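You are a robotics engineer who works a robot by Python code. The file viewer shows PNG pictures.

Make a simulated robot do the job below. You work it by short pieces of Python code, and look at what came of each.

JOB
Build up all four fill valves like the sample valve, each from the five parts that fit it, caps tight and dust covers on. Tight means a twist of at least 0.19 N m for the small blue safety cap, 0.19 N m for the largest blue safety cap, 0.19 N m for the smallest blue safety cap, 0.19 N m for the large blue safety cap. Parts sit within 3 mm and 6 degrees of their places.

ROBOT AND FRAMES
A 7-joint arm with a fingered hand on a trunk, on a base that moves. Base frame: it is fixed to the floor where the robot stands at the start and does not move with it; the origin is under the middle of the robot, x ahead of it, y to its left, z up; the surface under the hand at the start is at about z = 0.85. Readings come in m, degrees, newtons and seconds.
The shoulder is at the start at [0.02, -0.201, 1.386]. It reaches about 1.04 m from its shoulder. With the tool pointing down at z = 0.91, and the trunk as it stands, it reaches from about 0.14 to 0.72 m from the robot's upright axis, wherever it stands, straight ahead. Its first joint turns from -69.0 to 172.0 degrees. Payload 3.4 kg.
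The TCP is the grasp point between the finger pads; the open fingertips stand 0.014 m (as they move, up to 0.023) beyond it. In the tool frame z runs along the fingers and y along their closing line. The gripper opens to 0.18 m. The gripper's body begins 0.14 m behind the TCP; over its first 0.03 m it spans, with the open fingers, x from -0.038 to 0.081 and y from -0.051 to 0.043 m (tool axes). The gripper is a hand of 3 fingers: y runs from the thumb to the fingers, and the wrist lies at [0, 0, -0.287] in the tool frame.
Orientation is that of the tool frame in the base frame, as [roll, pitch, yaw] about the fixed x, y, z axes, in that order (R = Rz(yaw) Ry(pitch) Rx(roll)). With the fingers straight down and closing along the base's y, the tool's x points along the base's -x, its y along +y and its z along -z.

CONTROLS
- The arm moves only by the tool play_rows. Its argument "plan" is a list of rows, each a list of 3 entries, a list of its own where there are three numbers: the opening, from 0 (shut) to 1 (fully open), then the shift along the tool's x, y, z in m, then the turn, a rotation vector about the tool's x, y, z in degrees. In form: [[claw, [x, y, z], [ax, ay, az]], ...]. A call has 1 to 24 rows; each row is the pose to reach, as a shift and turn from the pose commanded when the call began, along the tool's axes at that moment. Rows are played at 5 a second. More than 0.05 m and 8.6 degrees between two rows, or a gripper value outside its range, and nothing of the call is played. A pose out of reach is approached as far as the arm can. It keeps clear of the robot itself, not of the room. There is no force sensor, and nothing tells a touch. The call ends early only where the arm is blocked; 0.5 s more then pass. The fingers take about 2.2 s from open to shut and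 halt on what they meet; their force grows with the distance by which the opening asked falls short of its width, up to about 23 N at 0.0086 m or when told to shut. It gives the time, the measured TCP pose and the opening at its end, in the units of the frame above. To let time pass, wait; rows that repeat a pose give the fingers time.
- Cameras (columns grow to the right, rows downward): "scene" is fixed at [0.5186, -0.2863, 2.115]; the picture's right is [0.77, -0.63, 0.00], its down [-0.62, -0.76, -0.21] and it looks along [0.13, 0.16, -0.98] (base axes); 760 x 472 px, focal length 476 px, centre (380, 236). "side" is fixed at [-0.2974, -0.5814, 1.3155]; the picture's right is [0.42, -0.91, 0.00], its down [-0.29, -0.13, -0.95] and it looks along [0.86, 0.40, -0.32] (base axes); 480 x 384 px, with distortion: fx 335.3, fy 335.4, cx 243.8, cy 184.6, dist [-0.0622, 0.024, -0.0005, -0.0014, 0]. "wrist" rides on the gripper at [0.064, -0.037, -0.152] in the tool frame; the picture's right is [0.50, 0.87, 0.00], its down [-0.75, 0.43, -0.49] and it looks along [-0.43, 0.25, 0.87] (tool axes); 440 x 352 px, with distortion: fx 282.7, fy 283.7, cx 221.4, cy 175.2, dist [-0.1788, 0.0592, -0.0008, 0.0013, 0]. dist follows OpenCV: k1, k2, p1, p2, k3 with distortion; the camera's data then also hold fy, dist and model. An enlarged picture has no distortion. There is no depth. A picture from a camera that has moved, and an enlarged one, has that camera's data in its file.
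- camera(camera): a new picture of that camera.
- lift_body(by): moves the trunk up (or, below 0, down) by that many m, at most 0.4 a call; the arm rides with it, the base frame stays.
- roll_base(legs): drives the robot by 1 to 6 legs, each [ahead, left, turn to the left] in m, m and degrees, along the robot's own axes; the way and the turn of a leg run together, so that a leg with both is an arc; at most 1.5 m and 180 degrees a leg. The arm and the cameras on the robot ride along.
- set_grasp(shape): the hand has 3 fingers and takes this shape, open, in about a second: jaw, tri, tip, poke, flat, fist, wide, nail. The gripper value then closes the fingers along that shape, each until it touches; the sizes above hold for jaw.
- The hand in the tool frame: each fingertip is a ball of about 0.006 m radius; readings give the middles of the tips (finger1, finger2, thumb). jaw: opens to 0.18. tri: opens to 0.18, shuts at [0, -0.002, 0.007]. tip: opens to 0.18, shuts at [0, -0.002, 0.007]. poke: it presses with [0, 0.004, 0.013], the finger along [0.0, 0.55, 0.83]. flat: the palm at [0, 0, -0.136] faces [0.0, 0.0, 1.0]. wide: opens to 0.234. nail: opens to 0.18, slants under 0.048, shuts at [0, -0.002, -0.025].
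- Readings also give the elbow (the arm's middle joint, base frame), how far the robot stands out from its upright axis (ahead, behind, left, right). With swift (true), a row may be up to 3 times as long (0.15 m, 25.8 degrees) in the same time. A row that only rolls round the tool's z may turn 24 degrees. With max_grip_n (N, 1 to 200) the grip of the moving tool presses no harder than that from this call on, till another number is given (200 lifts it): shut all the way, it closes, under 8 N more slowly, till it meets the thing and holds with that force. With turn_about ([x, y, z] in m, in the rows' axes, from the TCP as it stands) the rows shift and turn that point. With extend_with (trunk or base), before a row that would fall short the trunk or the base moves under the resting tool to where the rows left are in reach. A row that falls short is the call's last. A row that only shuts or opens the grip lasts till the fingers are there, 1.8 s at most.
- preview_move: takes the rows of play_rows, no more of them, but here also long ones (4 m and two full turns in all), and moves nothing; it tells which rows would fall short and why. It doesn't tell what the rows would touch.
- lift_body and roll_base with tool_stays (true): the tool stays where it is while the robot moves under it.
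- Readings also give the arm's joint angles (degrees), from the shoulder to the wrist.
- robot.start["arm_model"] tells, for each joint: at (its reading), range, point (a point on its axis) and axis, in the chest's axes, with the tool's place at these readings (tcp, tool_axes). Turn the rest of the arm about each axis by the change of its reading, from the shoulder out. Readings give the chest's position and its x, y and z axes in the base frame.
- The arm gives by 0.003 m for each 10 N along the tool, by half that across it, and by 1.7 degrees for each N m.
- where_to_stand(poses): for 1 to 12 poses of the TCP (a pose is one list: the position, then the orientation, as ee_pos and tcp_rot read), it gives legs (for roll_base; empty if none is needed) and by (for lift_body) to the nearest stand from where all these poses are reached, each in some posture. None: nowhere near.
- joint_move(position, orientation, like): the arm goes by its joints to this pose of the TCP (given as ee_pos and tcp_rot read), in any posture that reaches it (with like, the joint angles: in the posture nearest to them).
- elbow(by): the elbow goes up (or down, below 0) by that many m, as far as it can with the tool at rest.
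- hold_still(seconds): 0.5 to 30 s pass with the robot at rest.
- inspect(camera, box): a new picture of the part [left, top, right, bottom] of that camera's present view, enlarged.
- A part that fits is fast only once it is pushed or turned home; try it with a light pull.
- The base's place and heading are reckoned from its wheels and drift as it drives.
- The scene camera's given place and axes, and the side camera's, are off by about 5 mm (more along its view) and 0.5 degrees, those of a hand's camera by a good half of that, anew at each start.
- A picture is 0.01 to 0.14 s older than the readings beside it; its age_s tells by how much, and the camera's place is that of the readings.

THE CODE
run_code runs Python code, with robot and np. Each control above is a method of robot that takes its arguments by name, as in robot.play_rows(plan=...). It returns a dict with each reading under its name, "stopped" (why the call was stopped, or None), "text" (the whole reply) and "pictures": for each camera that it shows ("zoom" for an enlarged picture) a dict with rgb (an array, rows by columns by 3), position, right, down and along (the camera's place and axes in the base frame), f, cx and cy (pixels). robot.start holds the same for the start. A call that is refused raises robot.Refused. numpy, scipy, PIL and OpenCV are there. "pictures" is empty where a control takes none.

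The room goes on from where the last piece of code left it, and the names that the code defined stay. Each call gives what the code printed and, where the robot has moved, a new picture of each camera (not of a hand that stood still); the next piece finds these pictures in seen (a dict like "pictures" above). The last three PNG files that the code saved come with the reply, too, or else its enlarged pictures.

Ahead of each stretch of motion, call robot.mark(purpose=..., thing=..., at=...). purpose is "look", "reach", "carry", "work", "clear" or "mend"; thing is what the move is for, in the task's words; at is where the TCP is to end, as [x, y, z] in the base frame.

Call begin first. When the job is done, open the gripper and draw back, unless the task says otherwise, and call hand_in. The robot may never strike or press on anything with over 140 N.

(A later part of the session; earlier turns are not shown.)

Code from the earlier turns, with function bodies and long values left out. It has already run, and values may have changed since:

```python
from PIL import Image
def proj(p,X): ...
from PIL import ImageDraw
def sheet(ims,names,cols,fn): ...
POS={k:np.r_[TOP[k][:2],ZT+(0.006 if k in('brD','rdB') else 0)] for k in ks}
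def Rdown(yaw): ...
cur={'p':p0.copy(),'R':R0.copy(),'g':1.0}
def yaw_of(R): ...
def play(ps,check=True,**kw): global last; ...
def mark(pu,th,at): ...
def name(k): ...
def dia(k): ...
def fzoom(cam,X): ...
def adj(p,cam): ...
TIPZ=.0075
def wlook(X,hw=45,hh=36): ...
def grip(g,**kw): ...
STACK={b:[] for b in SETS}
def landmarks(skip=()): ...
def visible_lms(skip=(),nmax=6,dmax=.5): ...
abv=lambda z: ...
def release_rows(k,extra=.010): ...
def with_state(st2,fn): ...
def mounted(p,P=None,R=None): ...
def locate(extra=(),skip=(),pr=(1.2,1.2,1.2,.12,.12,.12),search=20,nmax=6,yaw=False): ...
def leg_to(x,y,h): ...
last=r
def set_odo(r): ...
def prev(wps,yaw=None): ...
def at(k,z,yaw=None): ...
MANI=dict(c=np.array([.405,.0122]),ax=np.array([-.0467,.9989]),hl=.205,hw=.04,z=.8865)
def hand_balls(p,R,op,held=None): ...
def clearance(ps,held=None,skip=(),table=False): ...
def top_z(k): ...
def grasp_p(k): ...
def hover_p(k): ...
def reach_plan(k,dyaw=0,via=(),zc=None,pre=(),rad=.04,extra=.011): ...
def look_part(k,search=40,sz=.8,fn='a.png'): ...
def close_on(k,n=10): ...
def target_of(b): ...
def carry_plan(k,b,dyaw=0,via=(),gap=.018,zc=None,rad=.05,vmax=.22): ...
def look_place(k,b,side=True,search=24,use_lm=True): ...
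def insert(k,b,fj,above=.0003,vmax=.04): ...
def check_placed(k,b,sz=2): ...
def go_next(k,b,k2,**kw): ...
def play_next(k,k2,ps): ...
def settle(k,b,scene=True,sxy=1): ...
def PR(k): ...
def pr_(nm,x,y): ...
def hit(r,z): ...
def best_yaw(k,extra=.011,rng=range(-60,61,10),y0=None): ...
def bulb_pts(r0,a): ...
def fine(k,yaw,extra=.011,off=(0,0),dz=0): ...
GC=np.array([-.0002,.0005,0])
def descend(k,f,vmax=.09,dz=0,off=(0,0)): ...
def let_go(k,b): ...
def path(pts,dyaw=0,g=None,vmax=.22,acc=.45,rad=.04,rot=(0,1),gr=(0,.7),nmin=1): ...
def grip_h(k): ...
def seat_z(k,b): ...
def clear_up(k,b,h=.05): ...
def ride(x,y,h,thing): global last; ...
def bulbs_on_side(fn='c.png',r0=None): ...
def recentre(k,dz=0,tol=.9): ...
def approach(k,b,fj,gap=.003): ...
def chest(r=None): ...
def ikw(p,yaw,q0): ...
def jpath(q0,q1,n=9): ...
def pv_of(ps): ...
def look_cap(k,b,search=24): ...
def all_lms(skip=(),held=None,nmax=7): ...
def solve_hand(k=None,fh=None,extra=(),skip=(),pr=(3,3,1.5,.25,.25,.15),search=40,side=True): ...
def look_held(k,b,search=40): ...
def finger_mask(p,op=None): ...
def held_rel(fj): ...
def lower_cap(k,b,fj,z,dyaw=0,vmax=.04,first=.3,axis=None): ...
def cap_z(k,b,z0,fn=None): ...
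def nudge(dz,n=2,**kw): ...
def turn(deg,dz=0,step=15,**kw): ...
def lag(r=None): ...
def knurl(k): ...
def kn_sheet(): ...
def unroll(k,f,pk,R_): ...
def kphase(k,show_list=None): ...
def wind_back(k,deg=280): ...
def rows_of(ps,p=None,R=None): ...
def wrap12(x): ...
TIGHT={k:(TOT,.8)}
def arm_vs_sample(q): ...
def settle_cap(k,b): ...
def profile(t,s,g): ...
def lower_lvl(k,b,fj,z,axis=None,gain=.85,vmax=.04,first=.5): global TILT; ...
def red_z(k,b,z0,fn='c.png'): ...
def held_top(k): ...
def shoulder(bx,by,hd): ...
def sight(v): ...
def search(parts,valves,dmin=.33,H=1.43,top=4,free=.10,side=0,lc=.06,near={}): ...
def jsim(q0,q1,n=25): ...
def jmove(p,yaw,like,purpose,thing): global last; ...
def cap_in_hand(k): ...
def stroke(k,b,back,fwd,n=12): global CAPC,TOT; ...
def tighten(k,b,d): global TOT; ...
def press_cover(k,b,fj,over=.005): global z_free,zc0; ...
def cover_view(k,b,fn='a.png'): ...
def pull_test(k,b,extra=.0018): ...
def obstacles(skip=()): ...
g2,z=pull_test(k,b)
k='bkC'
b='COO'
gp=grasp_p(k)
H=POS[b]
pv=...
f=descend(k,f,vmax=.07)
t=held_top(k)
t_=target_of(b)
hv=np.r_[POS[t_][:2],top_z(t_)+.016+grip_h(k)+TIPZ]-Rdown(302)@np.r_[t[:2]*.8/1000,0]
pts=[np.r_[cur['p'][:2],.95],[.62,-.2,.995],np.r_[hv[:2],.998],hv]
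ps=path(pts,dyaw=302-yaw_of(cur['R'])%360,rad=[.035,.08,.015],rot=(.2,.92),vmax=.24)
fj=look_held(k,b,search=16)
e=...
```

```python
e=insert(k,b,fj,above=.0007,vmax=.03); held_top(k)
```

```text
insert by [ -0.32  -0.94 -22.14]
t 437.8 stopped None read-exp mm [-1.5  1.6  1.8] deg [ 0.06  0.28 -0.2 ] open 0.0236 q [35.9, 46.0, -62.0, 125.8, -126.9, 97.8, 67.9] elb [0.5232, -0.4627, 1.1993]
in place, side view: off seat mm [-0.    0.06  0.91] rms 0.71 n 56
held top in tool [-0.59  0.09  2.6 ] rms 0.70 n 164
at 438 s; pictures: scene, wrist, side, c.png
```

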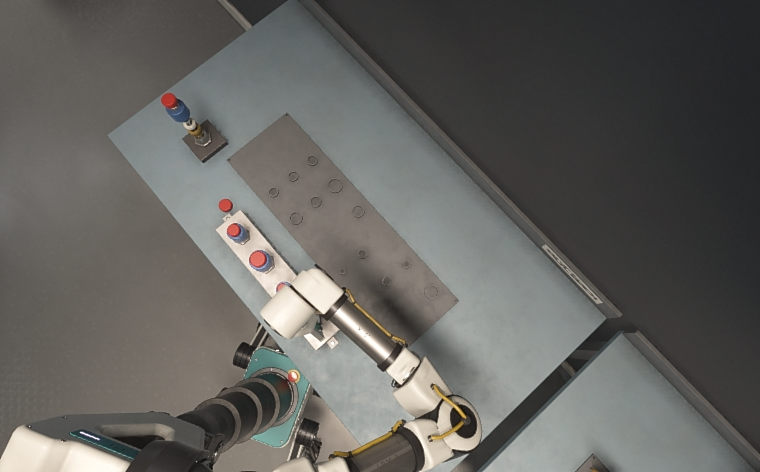

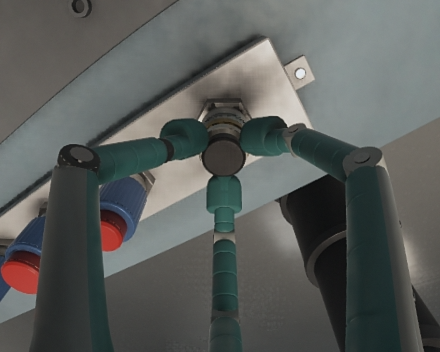

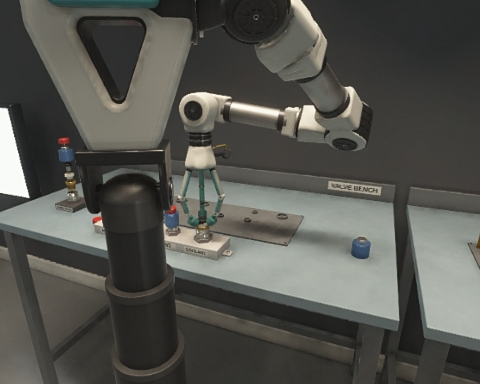

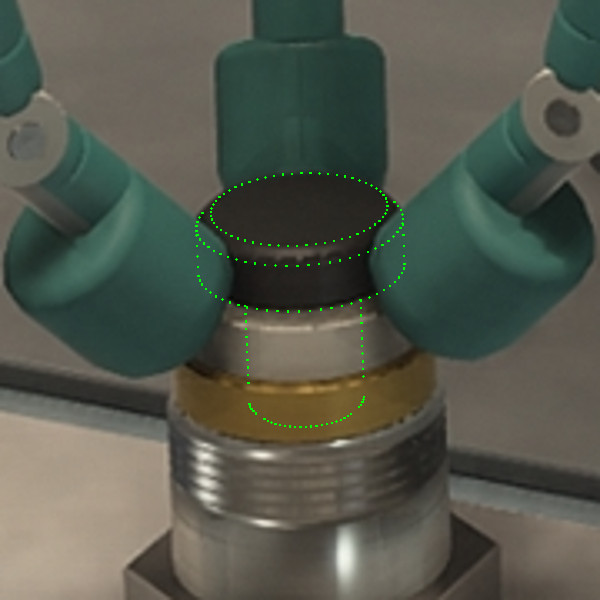

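```python
k2='blD'
pre=let_go(k,b); hv=hover_p(k2)
pts=[np.r_[cur['p'][:2],.985],[.53,-.27,.99],np.r_[hv[:2],.965],hv]
ps=pre+with_state(dict(g=pre[0][2]),lambda:path(pts,dyaw=400-yaw_of(cur['R'])%360,g=(dia(k2)+.011)/.18,rad=[.02,.08,.03],rot=(.18,.95),gr=(.25,.7),vmax=.24))
print(len(ps),with_state({'g':pre[0][2]},lambda:clearance(ps))[1],pv_of(ps))
gp=grasp_p(k2); H=POS[b]
pv=prev([(*cur['p'][:2],.985),(.53,-.27,.99,345),(*gp[:2],.95,400),(*gp,400),(*gp[:2],.95,400),(.53,-.27,1.0,470),(*H[:2],1.0,525),(*H[:2],.94,525)]); print(pv)
assert 'every row' in pv
play_next(k,k2,ps)
settle(k,b)
k=k2; f=look_part(k,search=50)
```

```text
21 COO 1 blD 19 manifold 44 every row is in reach
every row is in reach
t 438.9 stopped None read-exp mm [-1.5  1.6  1.2] deg [ 0.12  0.19 -0.2 ] open 0.0393 q [35.8, 46.0, -62.1, 125.8, -127.1, 97.8, 67.9] elb [0.5214, -0.4638, 1.2032]
t 443.5 stopped None read-exp mm [-1.7  0.8  0.5] deg [ 0.22  0.05 -0.2 ] open 0.0571 q [24.4, 105.8, -76.2, 107.7, -89.5, 37.5, -94.1] elb [0.4162, -0.6758, 1.4972]
bkC sits: top - body axis mm [1.13 0.54] top z 940.51 dz 0.11 tilt [1.9 0.2] rms 0.60
blD seen - mapped mm [ 1.86 -0.52 -0.32] rms 0.71 n 314
at 444 s; pictures: scene, wrist, side, c.png, a.png
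```

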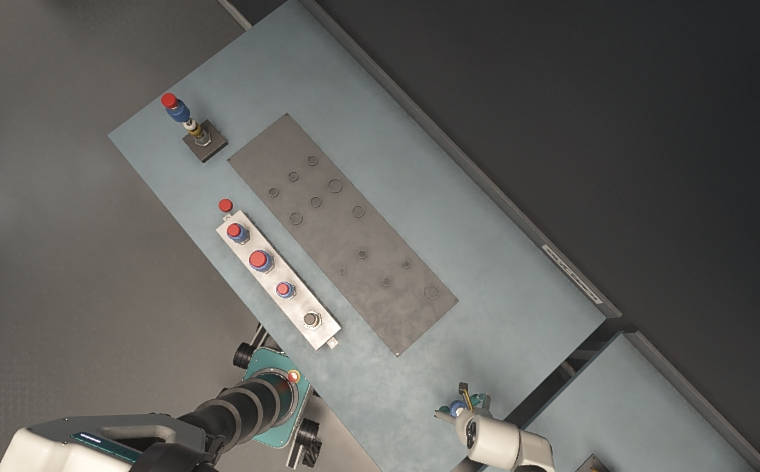

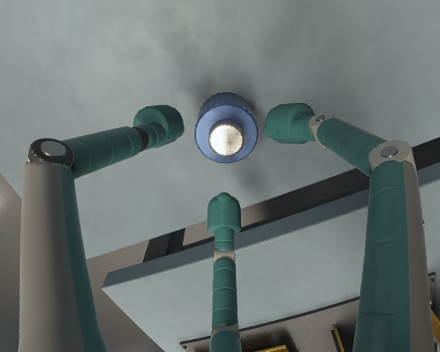

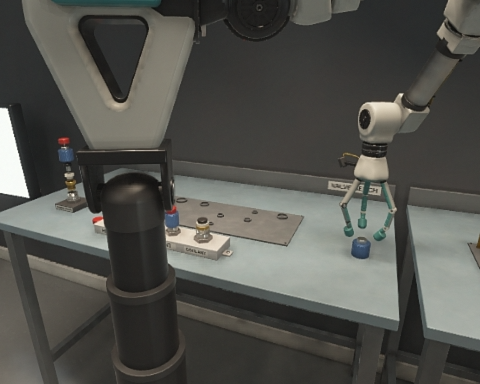

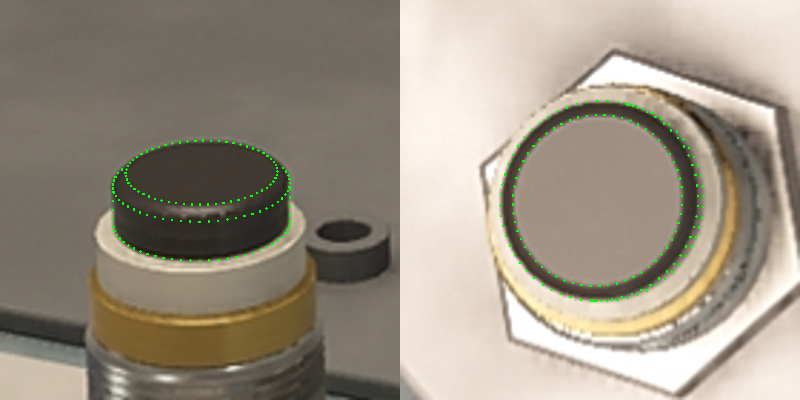

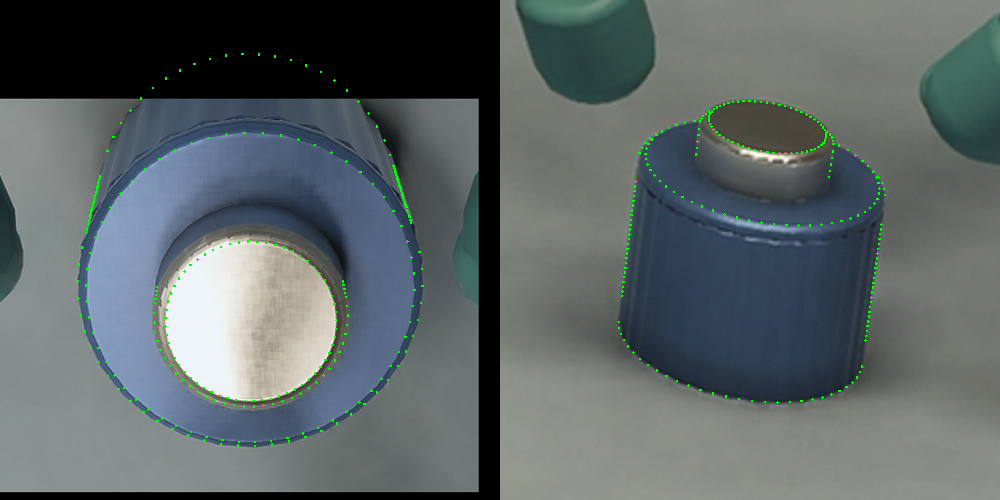

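```python
f=descend(k,f)
close_on(k,12); t=cap_in_hand(k)
assert np.hypot(*t[:2])<3.5
t_=target_of(b); hv=np.r_[POS[b][:2],top_z(t_)+.012+grip_h(k)+TIPZ]-Rdown(165)@GC
pts=[np.r_[cur['p'][:2],.95],[.53,-.27,1.0],np.r_[hv[:2],1.006],hv]
ps=path(pts,dyaw=165-yaw_of(cur['R'])%360,rad=[.035,.08,.015],rot=(.1,.95),vmax=.22)
print(len(ps),clearance(ps,held=k)[1])
mark('carry',name(k),hv); play(ps)
print([l for l in last['text'].split('\n') if 'allow' in l])
fj=look_held(k,b,search=50)
```

```text
clear blD 5.6 table 12.9 mat 199.0 r11 244.5
t 445.1 stopped None read-exp mm [-0.3  0.1  0.4] deg [ 0.29  0.12 -0.2 ] open 0.0571 q [22.7, 99.8, -77.6, 102.5, -92.3, 34.8, -92.7] elb [0.4357, -0.6727, 1.4636]
at the grasp: seen - expected [0.22 1.13 0.3 ] rms 0.68 n 305
t 446.2 stopped None read-exp mm [-0.1 -0.   0.1] deg [ 0.22  0.05 -0.2 ] open 0.0424 q [22.6, 99.7, -77.6, 102.5, -92.4, 34.7, -92.6] elb [0.4357, -0.6727, 1.4636]
tips [[0.0227, 0.0135, 0.0071], [-0.0232, 0.0131, 0.0065], [-0.0007, -0.0271, 0.0071]]
held top in tool [  0.25   0.41 -18.1 ] tilt [0.1 0.4] rms 0.63 n 295
23 COO 12 VEN 49 VENcap 51
t 451.3 stopped None read-exp mm [1.2 0.5 1.4] deg [ 0.19 -0.05 -0.1 ] open 0.0418 q [44.3, 47.3, -66.0, 129.1, -120.7, 98.9, -150.4] elb [0.5482, -0.4539, 1.2323]
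["joints allow a turn about the tool's z of: [330.0, -20.0]"]
held top in tool [  1.58  -0.99 -21.15] rms 0.68 n 252
landmarks ['r10', 'r9', 'r6', 'rdB', 'r3', 'r8', 'r4'] [1.0, 0.9, 0.8, 0.8, 1.0, 0.9, 1.0, 1.2] hand shift [ 0.87 -1.4   0.26  0.33  0.06  0.07]
bottom - target [-0.04 -1.96 14.16] top [-0.38 -2.27 62.82] tilt [ 0.36 -0.4 ] bottom z 954.67
at 451 s; pictures: scene, wrist, side, b.png, a.png
```

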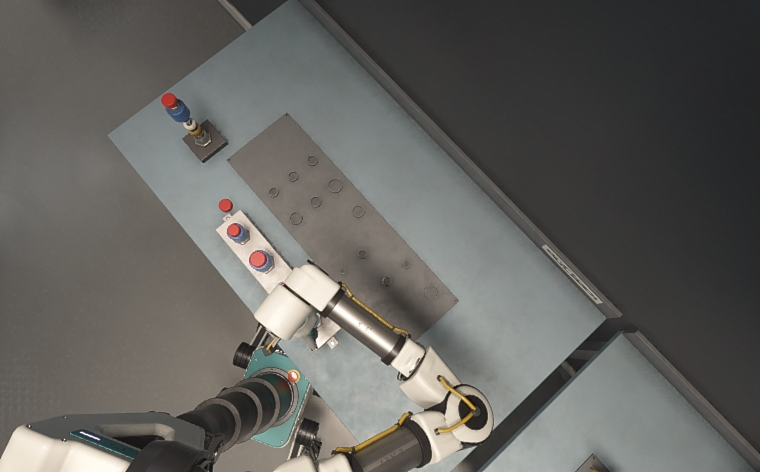

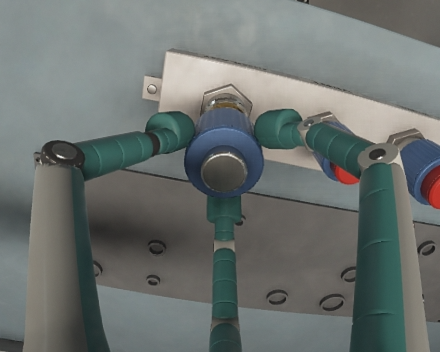

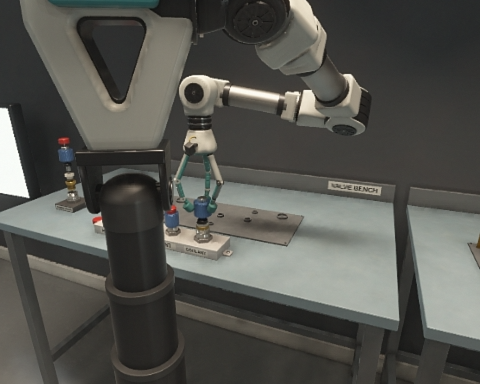

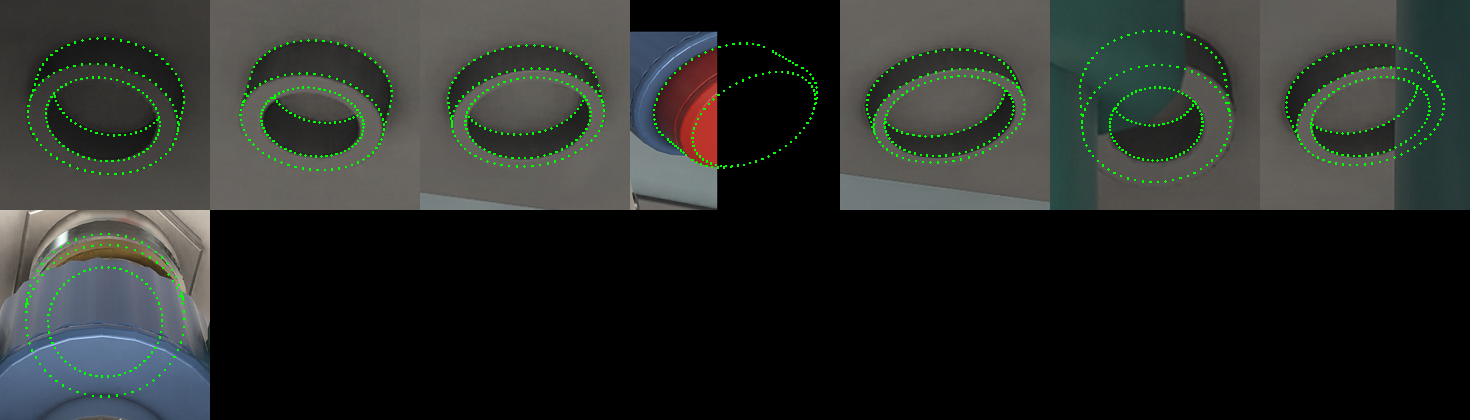

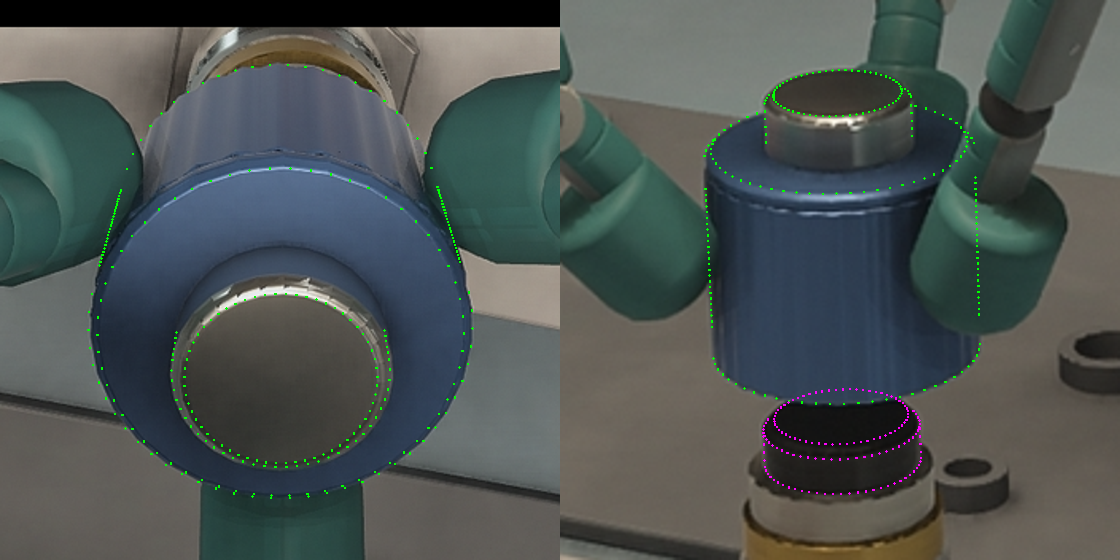

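```python
lower_cap(k,b,fj,.9265,axis=POS[b][:2]+[0,-.0003])
fj=look_held(k,b,search=16)
print('bottom - body axis',((fj['pos'][:2]-POS[b][:2])*1000).round(2))
```

```text
move [  0.14   1.75 -28.17]
t 452.9 stopped None read-exp mm [0.4 2.8 0. ] deg [ 0.19 -0.05 -0.1 ] open 0.0418 q [42.5, 47.2, -67.9, 126.6, -123.8, 95.8, -151.9] elb [0.5408, -0.4561, 1.227]
held top in tool [  1.47  -1.1  -21.03] rms 0.70 n 251
landmarks ['r10', 'r9', 'r6', 'r8', 'r3', 'r2'] [1.0, 0.9, 0.9, 1.0, 1.0, 0.9] hand shift [ 1.12 -0.27 -0.97  0.34 -0.03  0.19]
bottom - target [  0.87  -0.43 -13.99] top [ 0.49 -0.96 34.66] tilt [ 0.62 -0.45] bottom z 926.52
bottom - body axis [ 0.87 -0.43]
at 453 s; pictures: scene, wrist, side, b.png, a.png
```

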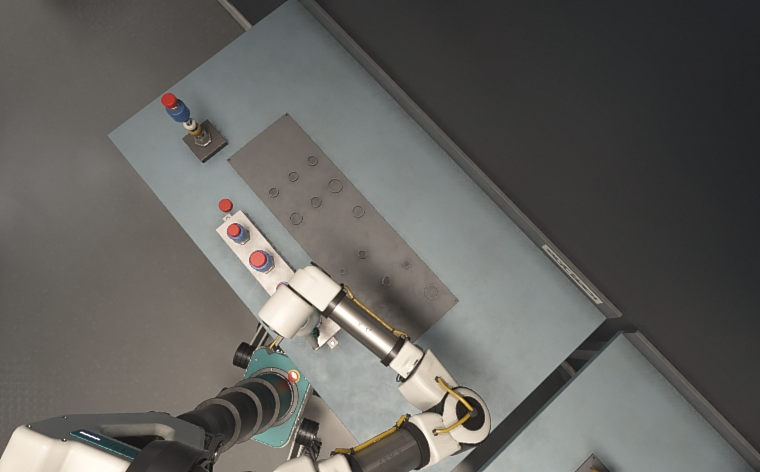

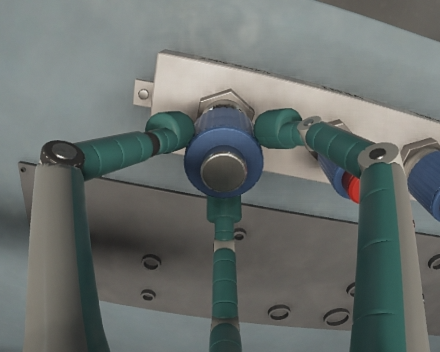

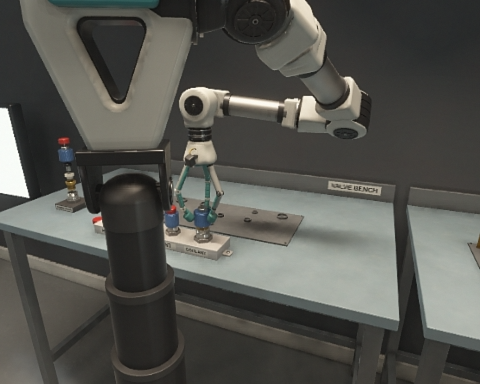

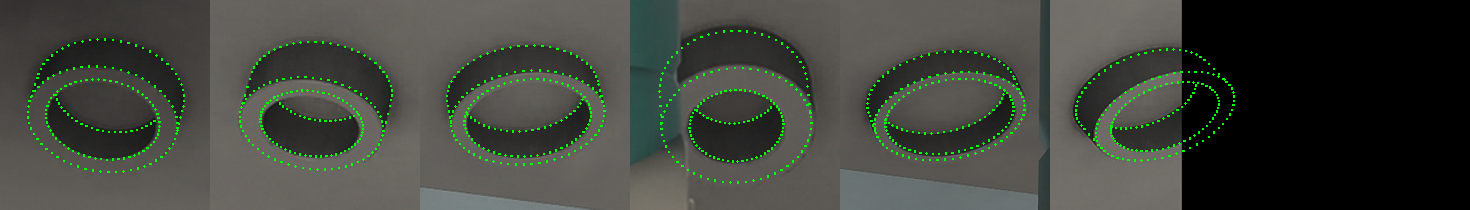

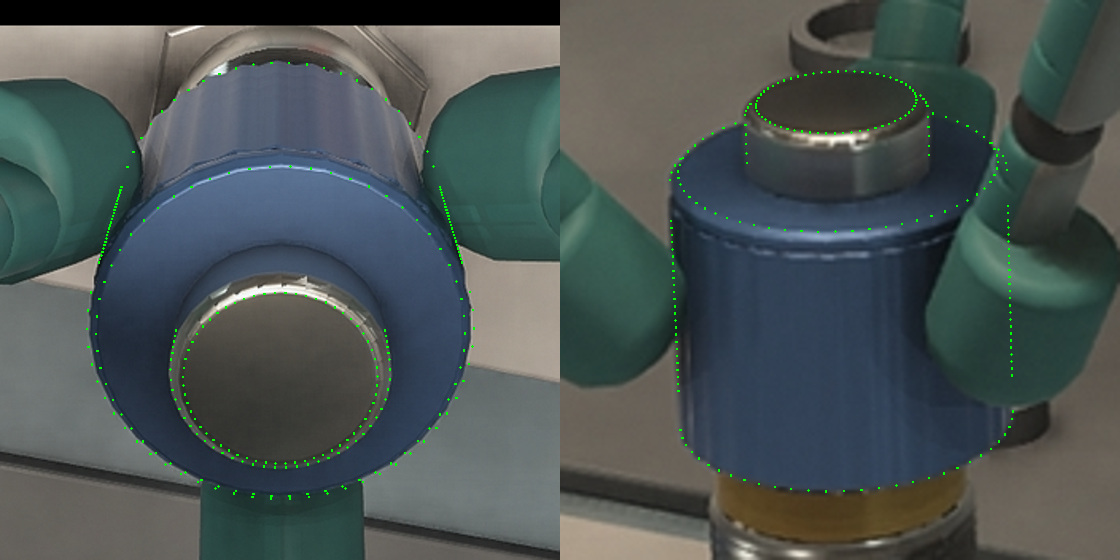

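```python
z_free=last['ee_pos'][2]; zc0=cur['p'][2]
lower_cap(k,b,fj,.9100,first=.12,vmax=.03)
print('commanded',(cur['p'][2]-zc0)*1000,'read',(last['ee_pos'][2]-z_free)*1000)
print(cap_z(k,b,.9117))
pc=cur['p'].copy(); fj=look_held(k,b,search=16); e=(fj['pos'][:2]-POS[b][:2])*1000
print('bottom - body axis',e.round(2),'cur shift',((cur['p']-pc)*1000).round(2),'lag',lag())
if abs(fj['pos'][2]-.9118)<.0006 and np.hypot(*e)<1.1 and np.hypot(*fj['tilt'])<1.5:
    CAPC=held_rel(fj)[0]*[1,1,0]; print(CAPC*1000); TOT=0
    mark('work',name(k),cur['p']); turn(290,-.002*290/360,step=20); TOT+=290
    print('lag',lag(),'z',cap_z(k,b,.9102,'c.png'),last['fingertips'])
```

```text
move [ -0.76   0.59 -16.52]
t 454.2 stopped None read-exp mm [-1.5  2.   3.1] deg [ 0.19 -0.05 -0.  ] open 0.0418 q [41.5, 47.0, -68.9, 125.4, -125.4, 94.2, -152.5] elb [0.5395, -0.4584, 1.2227]
commanded -16.51718497028798 read -14.399999999999968
(np.float64(0.9116571392819813), array([0.08148012, 0.34364038]), np.float64(0.46717513680192724))
held top in tool [  1.54  -0.89 -21.52] rms 0.73 n 253
landmarks ['r10', 'r9', 'r6', 'r8', 'r3'] [1.0, 0.9, 0.8, 1.1, 1.0] hand shift [ 0.04  0.32  0.82  0.31 -0.16  0.15]
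bottom - target [ -0.01   0.19 -28.56] top [-0.54  0.05 20.09] tilt [ 0.17 -0.62] bottom z 911.95
bottom - body axis [-0.01  0.19] cur shift [0.04 0.32 0.82] lag -0.0
[ 1.12995526 -0.79335333  0.        ]
t 458.0 stopped None read-exp mm [-1.3  1.1  2.7] deg [-0.2  -0.11  0.3 ] open 0.0424 q [26.8, 42.2, -51.9, 126.0, -132.1, 103.7, 129.4] elb [0.493, -0.4622, 1.1678]
lag 0.3 z (np.float64(0.910072549075544), array([-0.09167964,  0.19323026]), np.float64(0.41281764446116387)) [[0.0233, 0.0129, 0.0069], [-0.0233, 0.0121, 0.0068], [-0.0004, -0.027, 0.0073]]
at 458 s; pictures: scene, wrist, side, b.png, a.png, c.png
```

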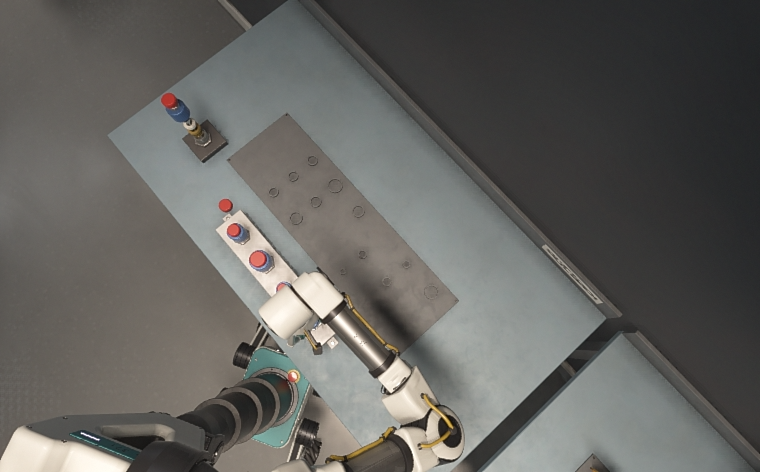

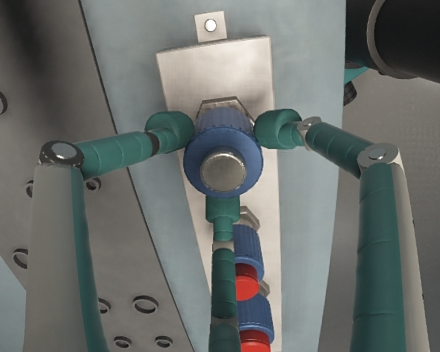

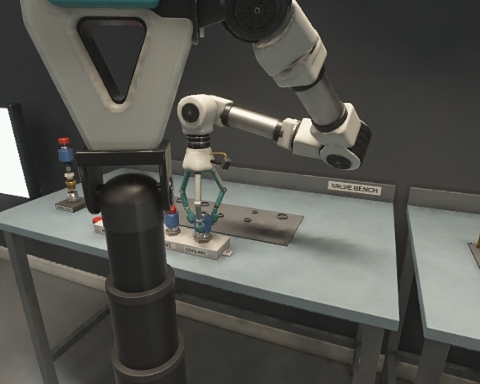

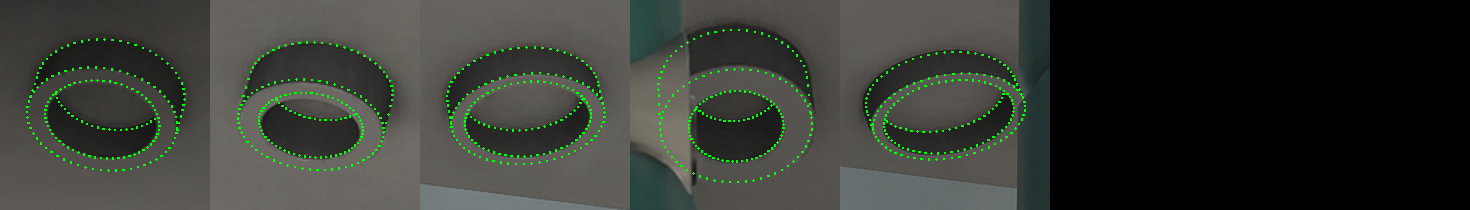

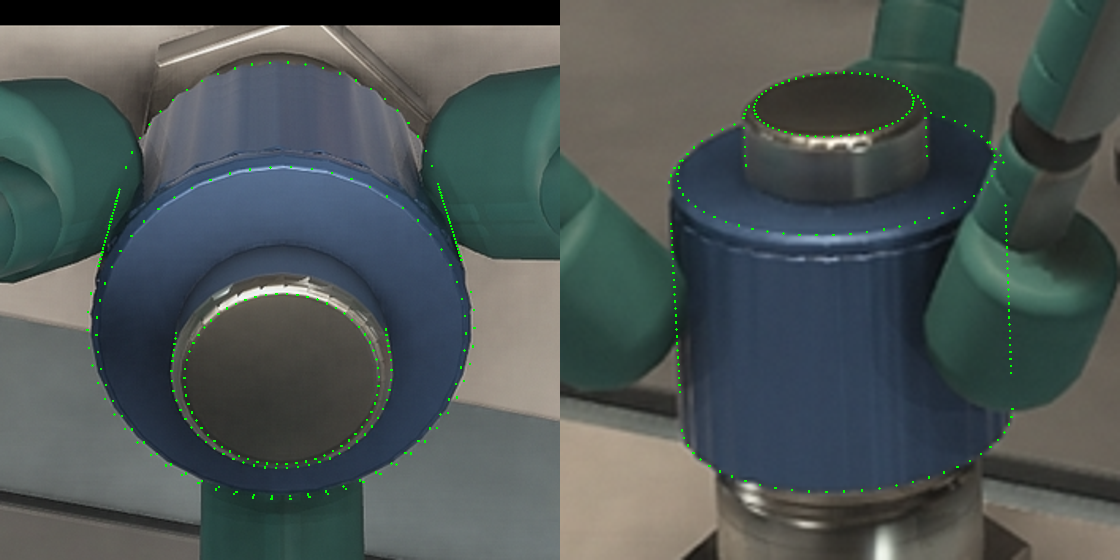

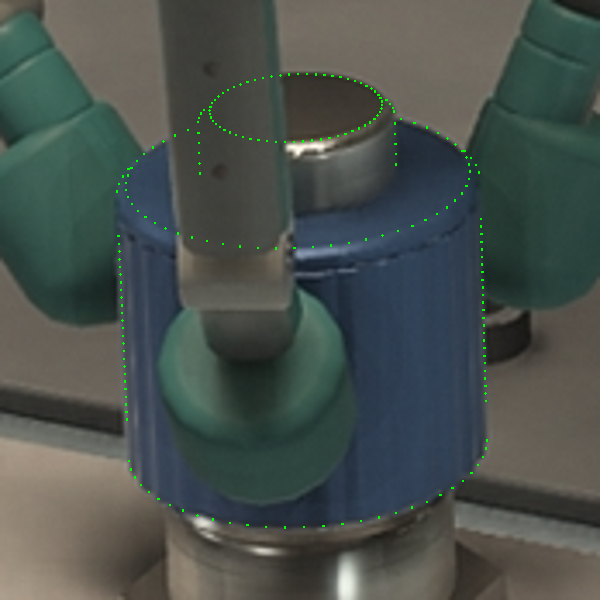

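```python
ok=lambda z: abs(z-(.9118-.002*TOT/360))<.0005 and lag()<.6
z=stroke(k,b,290,290)
if ok(z): z=stroke(k,b,290,290)
if ok(z):
    z=stroke(k,b,270,208,n=22)
    UN=[]; print(kphase(k)); UN[-1].save('a.png')
```

```text
t 462.7 stopped None read-exp mm [-2.   2.8  0.6] deg [ 0.41 -0.01 -0.2 ] open 0.0593 q [68.8, 46.3, -100.7, 124.5, -117.8, 77.6, -140.4] elb [0.5947, -0.4133, 1.3207]
cap bottom in tool [-0.37 -2.19 25.56] rms 0.67
Traceback (most recent call last):
  File "code173", line 2, in <module>
    z=stroke(k,b,290,290)
  File "code133", line 5, in stroke
    if np.hypot(*(t[:2]-GC[:2]))>.0025: raise RuntimeError('off centre')
                                        ^^^^^^^^^^^^^^^^^^^^^^^^^^^^^^^^
RuntimeError: off centre
at 463 s; pictures: scene, wrist, side, c.png
```

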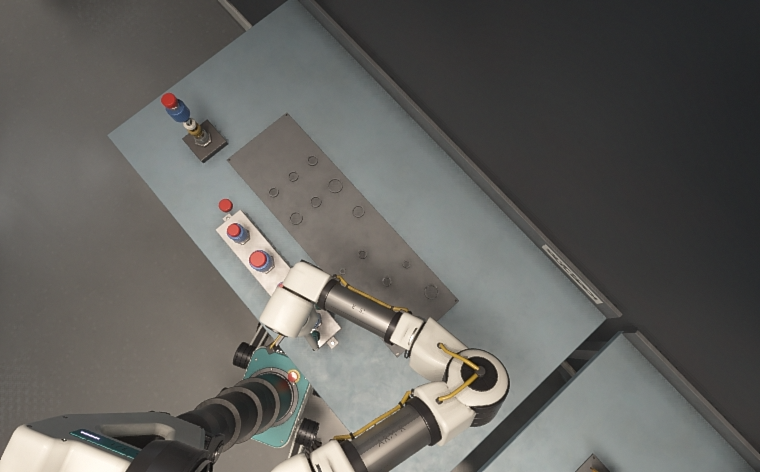

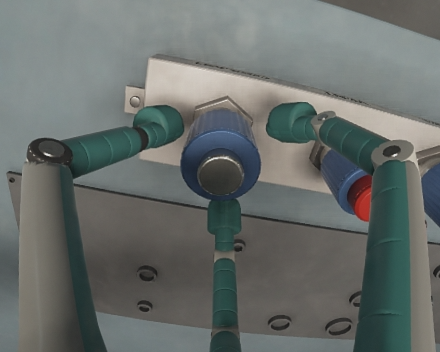

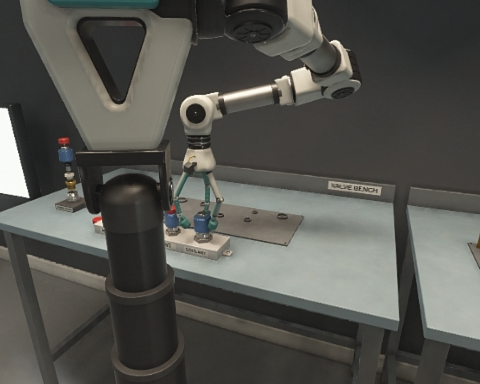

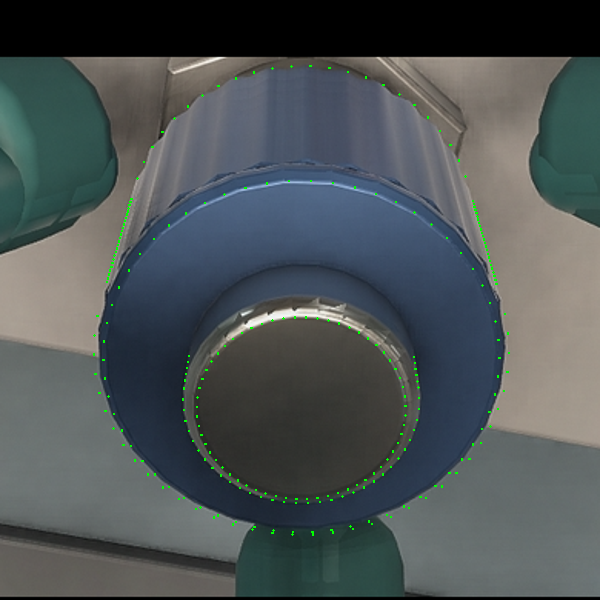

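```python
def regrip(k,b,t,n):
    global CAPC
    off=(t-GC)*[1,1,0]
    if np.hypot(*off[:2])>.0015:
        p=cur['p']+cur['R']@off*.75; t=t-off*.75
        mark('work',name(k),p); play([(p,cur['R'].copy(),(dia(k)+.006)/.18),(p,cur['R'].copy(),0)],check=False,max_grip_n=n)
    else: grip(0,max_grip_n=n)
    CAPC=t*[1,1,0]
def go_round(k,b,fwd):
    global TOT
    l1=lag(); turn(fwd,-.002*fwd/360,step=20); TOT+=fwd
    z=cap_z(k,b,.9118-.002*TOT/360,'c.png')
    print('TOT',TOT,'lag shut',l1,'end',lag(),'z %.2f expected %.2f'%(z[0]*1000,911.8-2*TOT/360),z[1].round(2),round(z[2],2))
    return z[0]
def stroke(k,b,back,fwd,n=12):
    POS[k]=np.r_[POS[b][:2],.9118-.002*TOT/360]
    t=wind_back(k,back)
    if np.hypot(*(t[:2]-GC[:2]))>.004: raise RuntimeError('off centre')
    regrip(k,b,t,n); assert dia(k)-.008<last['opening']<dia(k)
    return go_round(k,b,fwd)
regrip(k,b,CAPC,12); assert dia(k)-.008<last['opening']<dia(k)
z=go_round(k,b,290)
if ok(z): z=stroke(k,b,290,290)
if ok(z):
    z=stroke(k,b,270,208,n=22)
    UN=[]; print(kphase(k)); UN[-1].save('a.png')
```

```text
t 464.0 stopped None read-exp mm [-2.   1.6  2.2] deg [ 0.46 -0.23 -0.4 ] open 0.0449 q [68.7, 46.6, -100.7, 124.8, -118.0, 77.5, -140.2] elb [0.5931, -0.419, 1.3161]
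t 467.8 stopped None read-exp mm [-2.5  0.3  1.7] deg [ 0.08 -0.06 -0.2 ] open 0.0453 q [26.4, 42.8, -52.0, 126.1, -132.2, 102.9, 129.7] elb [0.4913, -0.4657, 1.1682]
TOT 580 lag shut -0.4 end -0.2 z 908.58 expected 908.58 [-0.06  0.15] 0.52
t 472.5 stopped None read-exp mm [-2.7  0.5  1.6] deg [ 0.22  0.04 -0.3 ] open 0.0583 q [69.3, 46.4, -101.8, 124.5, -117.8, 76.9, -140.1] elb [0.5963, -0.4157, 1.3207]
cap bottom in tool [-0.81  1.01 24.9 ] rms 0.68
t 473.9 stopped None read-exp mm [-1.5  1.1  1.8] deg [ 0.32  0.02 -0.3 ] open 0.0412 q [69.2, 46.4, -101.8, 124.5, -117.9, 76.9, -140.1] elb [0.5963, -0.4157, 1.3207]
t 478.0 stopped None read-exp mm [-2.1 -0.4  2.5] deg [-0.06 -0.08 -0.3 ] open 0.0409 q [26.8, 43.0, -52.6, 125.8, -132.1, 102.5, 129.8] elb [0.4923, -0.4708, 1.1675]
TOT 870 lag shut -0.3 end -0.3 z 907.00 expected 906.97 [-0.05  0.1 ] 0.49
t 482.5 stopped None read-exp mm [-1.7  0.9  3. ] deg [ 0.06  0.08 -0.2 ] open 0.0584 q [67.0, 46.9, -99.1, 124.2, -118.2, 78.4, -121.5] elb [0.592, -0.4207, 1.3123]
cap bottom in tool [ 1.39  0.62 25.4 ] rms 0.72
t 483.8 stopped None read-exp mm [-2.2  1.7  2.2] deg [ 0.25 -0.17 -0.3 ] open 0.0432 q [66.9, 46.8, -99.1, 124.4, -118.6, 78.4, -121.2] elb [0.5925, -0.4218, 1.3114]
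t 486.9 stopped None read-exp mm [-2.1  1.2  1.6] deg [-0.    0.22  0.5 ] open 0.0429 q [37.2, 46.0, -64.9, 124.9, -127.4, 95.9, 73.0] elb [0.5258, -0.456, 1.2076]
TOT 1078 lag shut -0.3 end 0.5 z 905.68 expected 905.81 [-0.02  0.12] 0.48
(-4.26, 1.79)
at 487 s; pictures: scene, wrist, side, c.png, a.png
```

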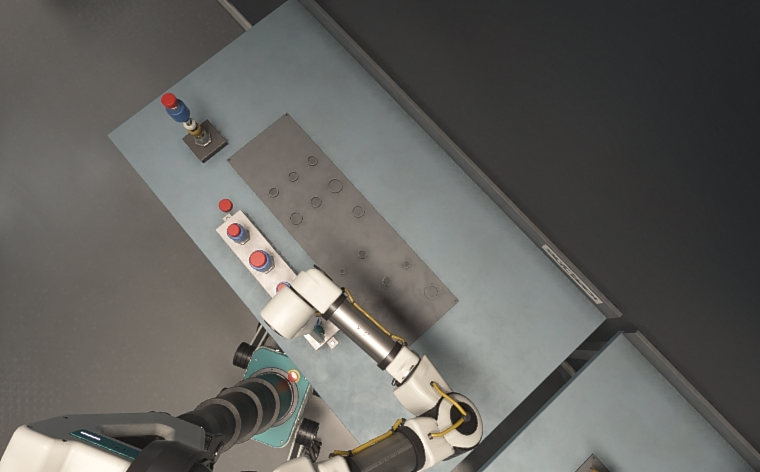

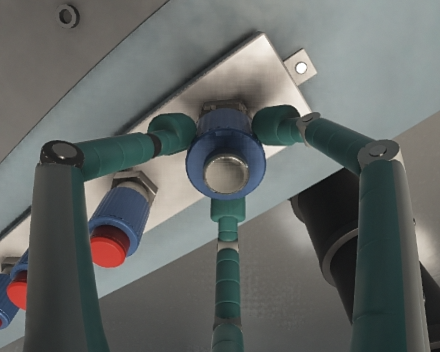

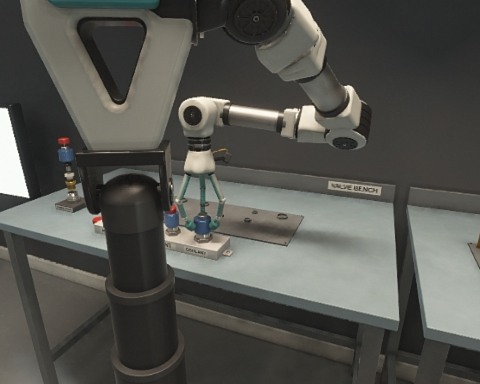

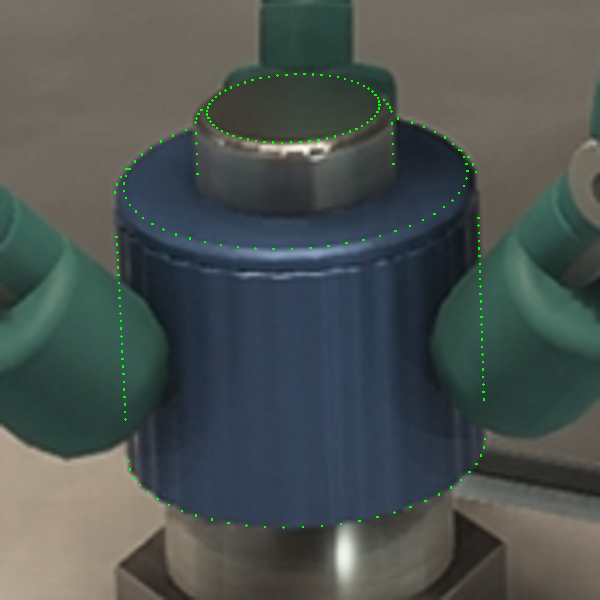

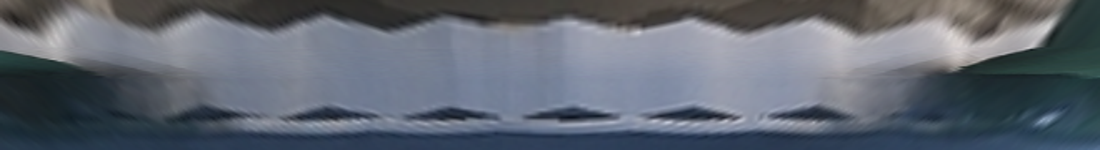

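```python
tighten(k,b,5)
k2='rdC'
for y in range(240,361,10): print(y,fine(k2,y,dz=-.0002))
```

```text
t 487.9 stopped None read-exp mm [-1.7  0.9  1.6] deg [ 0.22 -0.02  0.5 ] open 0.0429 q [36.4, 46.0, -63.9, 125.0, -127.8, 96.2, 77.5] elb [0.5246, -0.4658, 1.2038]
TOT 1083 lag 0.5 phase (-2.62, 1.84) z 905.62 [[0.0238, 0.012, 0.0075], [-0.0204, 0.0134, 0.0054], [0.0001, -0.0269, 0.0058]]
240 tab -3.7 table 0.2 rdC 5.6 manifold 9.9
250 tab -6.0 table 0.2 rdC 5.6 manifold 7.1
260 tab -7.6 table 0.2 manifold 1.7 rdC 5.6
270 tab -8.2 manifold -2.7 table 0.2 rdC 5.6
280 tab -8.2 manifold -5.9 table 0.2 rdC 5.6
290 manifold -8.0 tab -7.5 table 0.2 rdC 5.6
300 manifold -9.0 tab -5.1 table 0.2 rdC 5.6
310 manifold -8.7 tab -1.5 table 0.2 rdC 5.6
320 manifold -7.2 table 0.2 tab 4.1 rdC 5.6
330 manifold -4.5 table 0.2 rdC 5.6 tab 9.1
340 manifold -0.5 table 0.2 tab 3.2 rdC 5.6
350 tab -0.6 table 0.2 manifold 4.5 rdC 5.6
360 tab -3.7 table 0.2 rdC 5.6 manifold 9.9
at 488 s; pictures: scene, wrist, side, a.png
```

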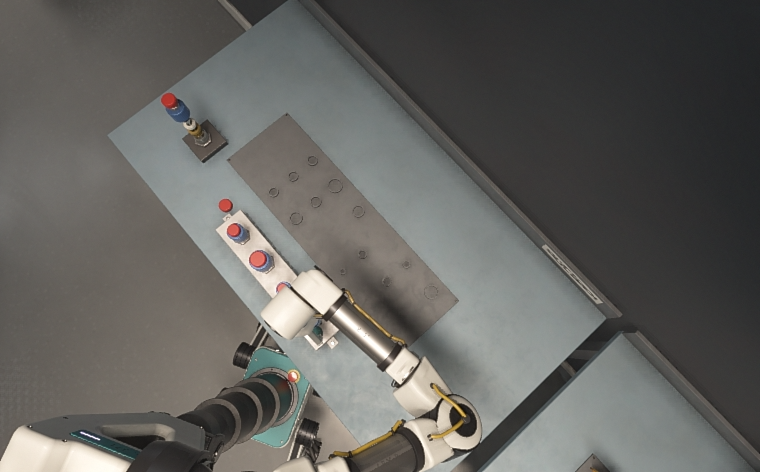

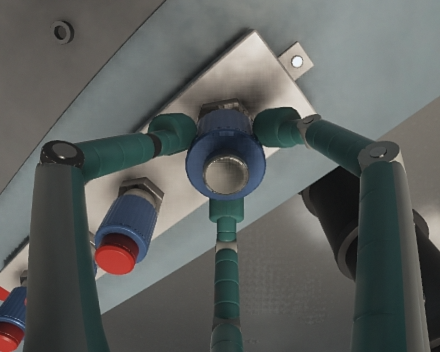

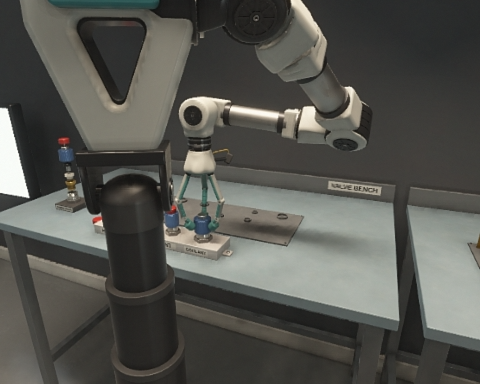

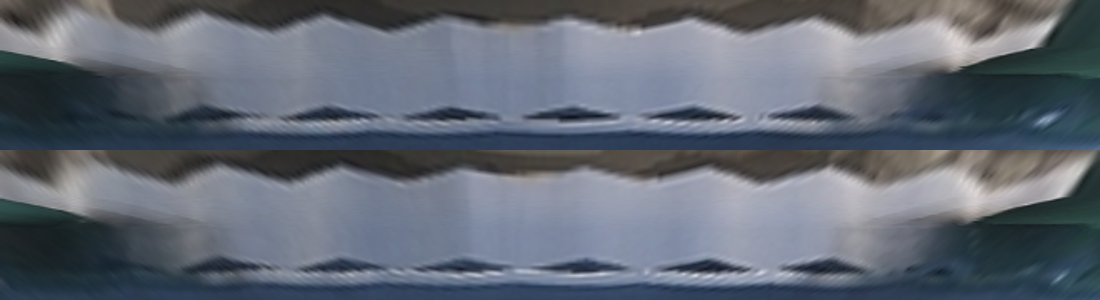

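```python
TIGHT[k]=(TOT,lag()+.3); POS[k]=np.r_[POS[b][:2],.9057]; STACK[b].append(k)
print(MANI)
ax=np.array(MANI['ax']); cr=np.array([ax[1],-ax[0]])
def boxpts(a0,a1,hw,z):
    return np.array([np.r_[MANI['c']+ax*a+cr*c_,z] for a,c_ in ((a0,-hw),(a1,-hw),(a1,hw),(a0,hw),(a0,-hw))])
def draw_on(p,polys,scale,box=None):
    im=Image.fromarray(p['rgb']); im=im.resize((im.width*scale,im.height*scale),Image.BICUBIC); d=ImageDraw.Draw(im)
    for P,col in polys: d.line([tuple(x) for x in proj(p,P)*scale],fill=col)
    return im.crop([v*scale for v in box]) if box else im
sgn=np.sign(np.dot(POS[k2][:2]-MANI['c'],ax)); print('rdC along, across',np.dot(POS[k2][:2]-MANI['c'],ax)*sgn-MANI['hl'],np.dot(POS[k2][:2]-MANI['c'],cr))
zs=adj(fzoom('scene',POS[k2]+[0,-.015,0]),'scene'); u=proj(zs,POS[k2]+[-.005,-.015,0])[0].astype(int)
circ=lambda c,r,z: np.array([[c[0]+r*np.cos(a),c[1]+r*np.sin(a),z] for a in np.linspace(0,2*np.pi,40)])
polys=[(boxpts(0,sgn*MANI['hl'],MANI['hw'],MANI['z']),(0,255,0)),(boxpts(sgn*MANI['hl'],sgn*(MANI['hl']+.026),.013,.858),(255,0,255)),(circ(POS[k2],dia(k2)/2,.862),(0,255,255))]
a_=draw_on(zs,polys,3,[u[0]-130,u[1]-130,u[0]+130,u[1]+130]); b_=draw_on(zs,[],3,[u[0]-130,u[1]-130,u[0]+130,u[1]+130]); sheet([a_,b_],['',''],2,'a.png')
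```

```text
{'c': array([0.4050513 , 0.01210946]), 'ax': array([-0.04694524,  0.99889746]), 'hl': np.float64(0.2089527639713464), 'hw': np.float64(0.04195923674254435), 'z': np.float64(0.8788782044909901)}
rdC along, across 0.045169855022043875 0.017877029787374075
at 488 s; pictures: a.png
```

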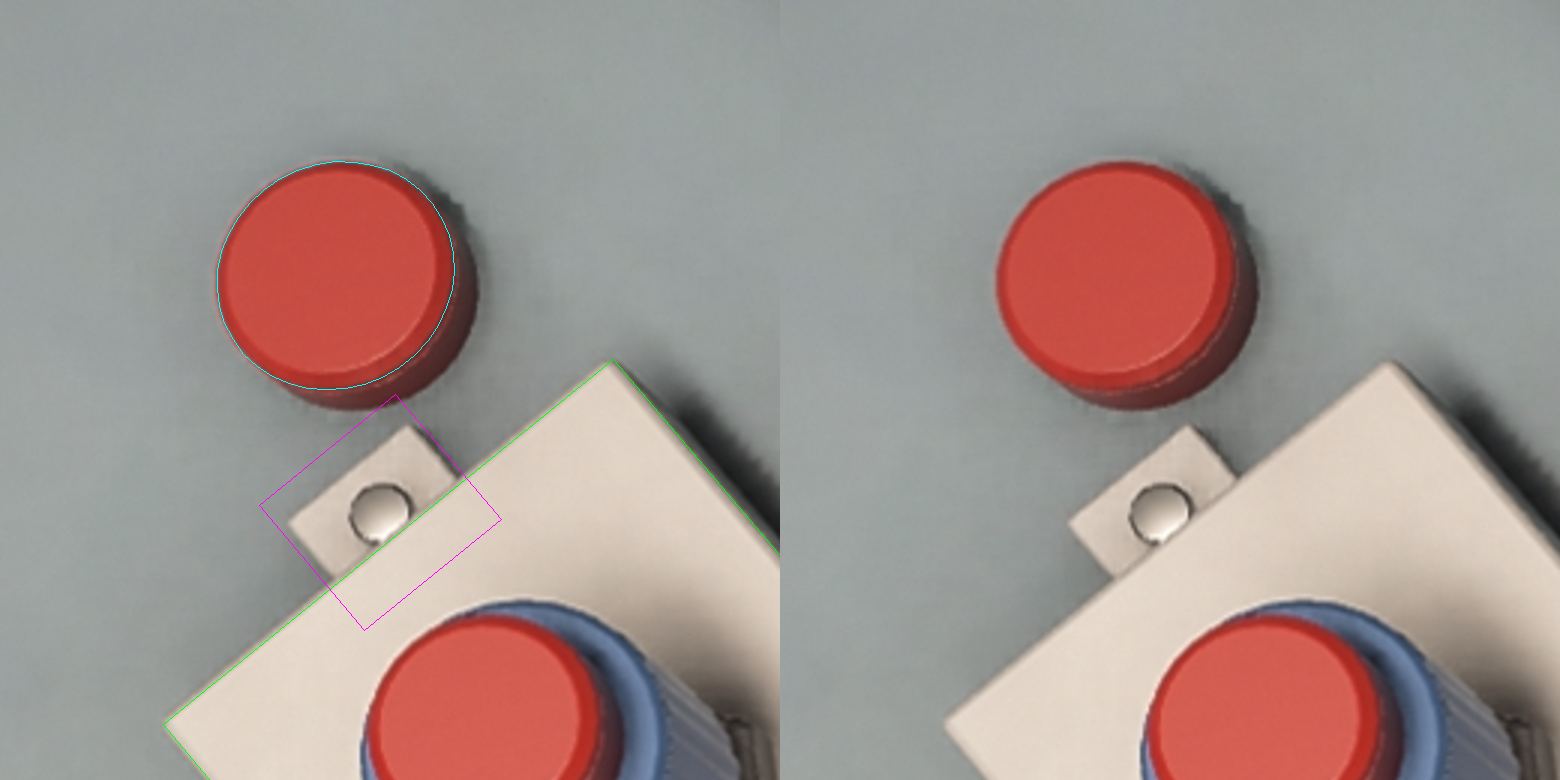

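```python
T=np.r_[MANI['c']-ax*(MANI['hl']+.012),.854]
pw=wlook(T,40,32); zd=adj(fzoom('side',T),'side')
out=[]
for p in (pw,zd):
    u=proj(p,T)[0].astype(int); w=110
    polys=[(boxpts(-MANI['hl'],-(MANI['hl']+.024),.012,.8536),(255,0,255)),(boxpts(-MANI['hl'],-(MANI['hl']+.024),.012,.8496),(0,255,255)),(boxpts(0,-MANI['hl'],MANI['hw'],MANI['z']),(0,255,0))]
    out.append(draw_on(p,polys,3,[u[0]-w,u[1]-w,u[0]+w,u[1]+w]))
sheet(out,['',''],2,'a.png')
```

```text
at 488 s; pictures: a.png
```

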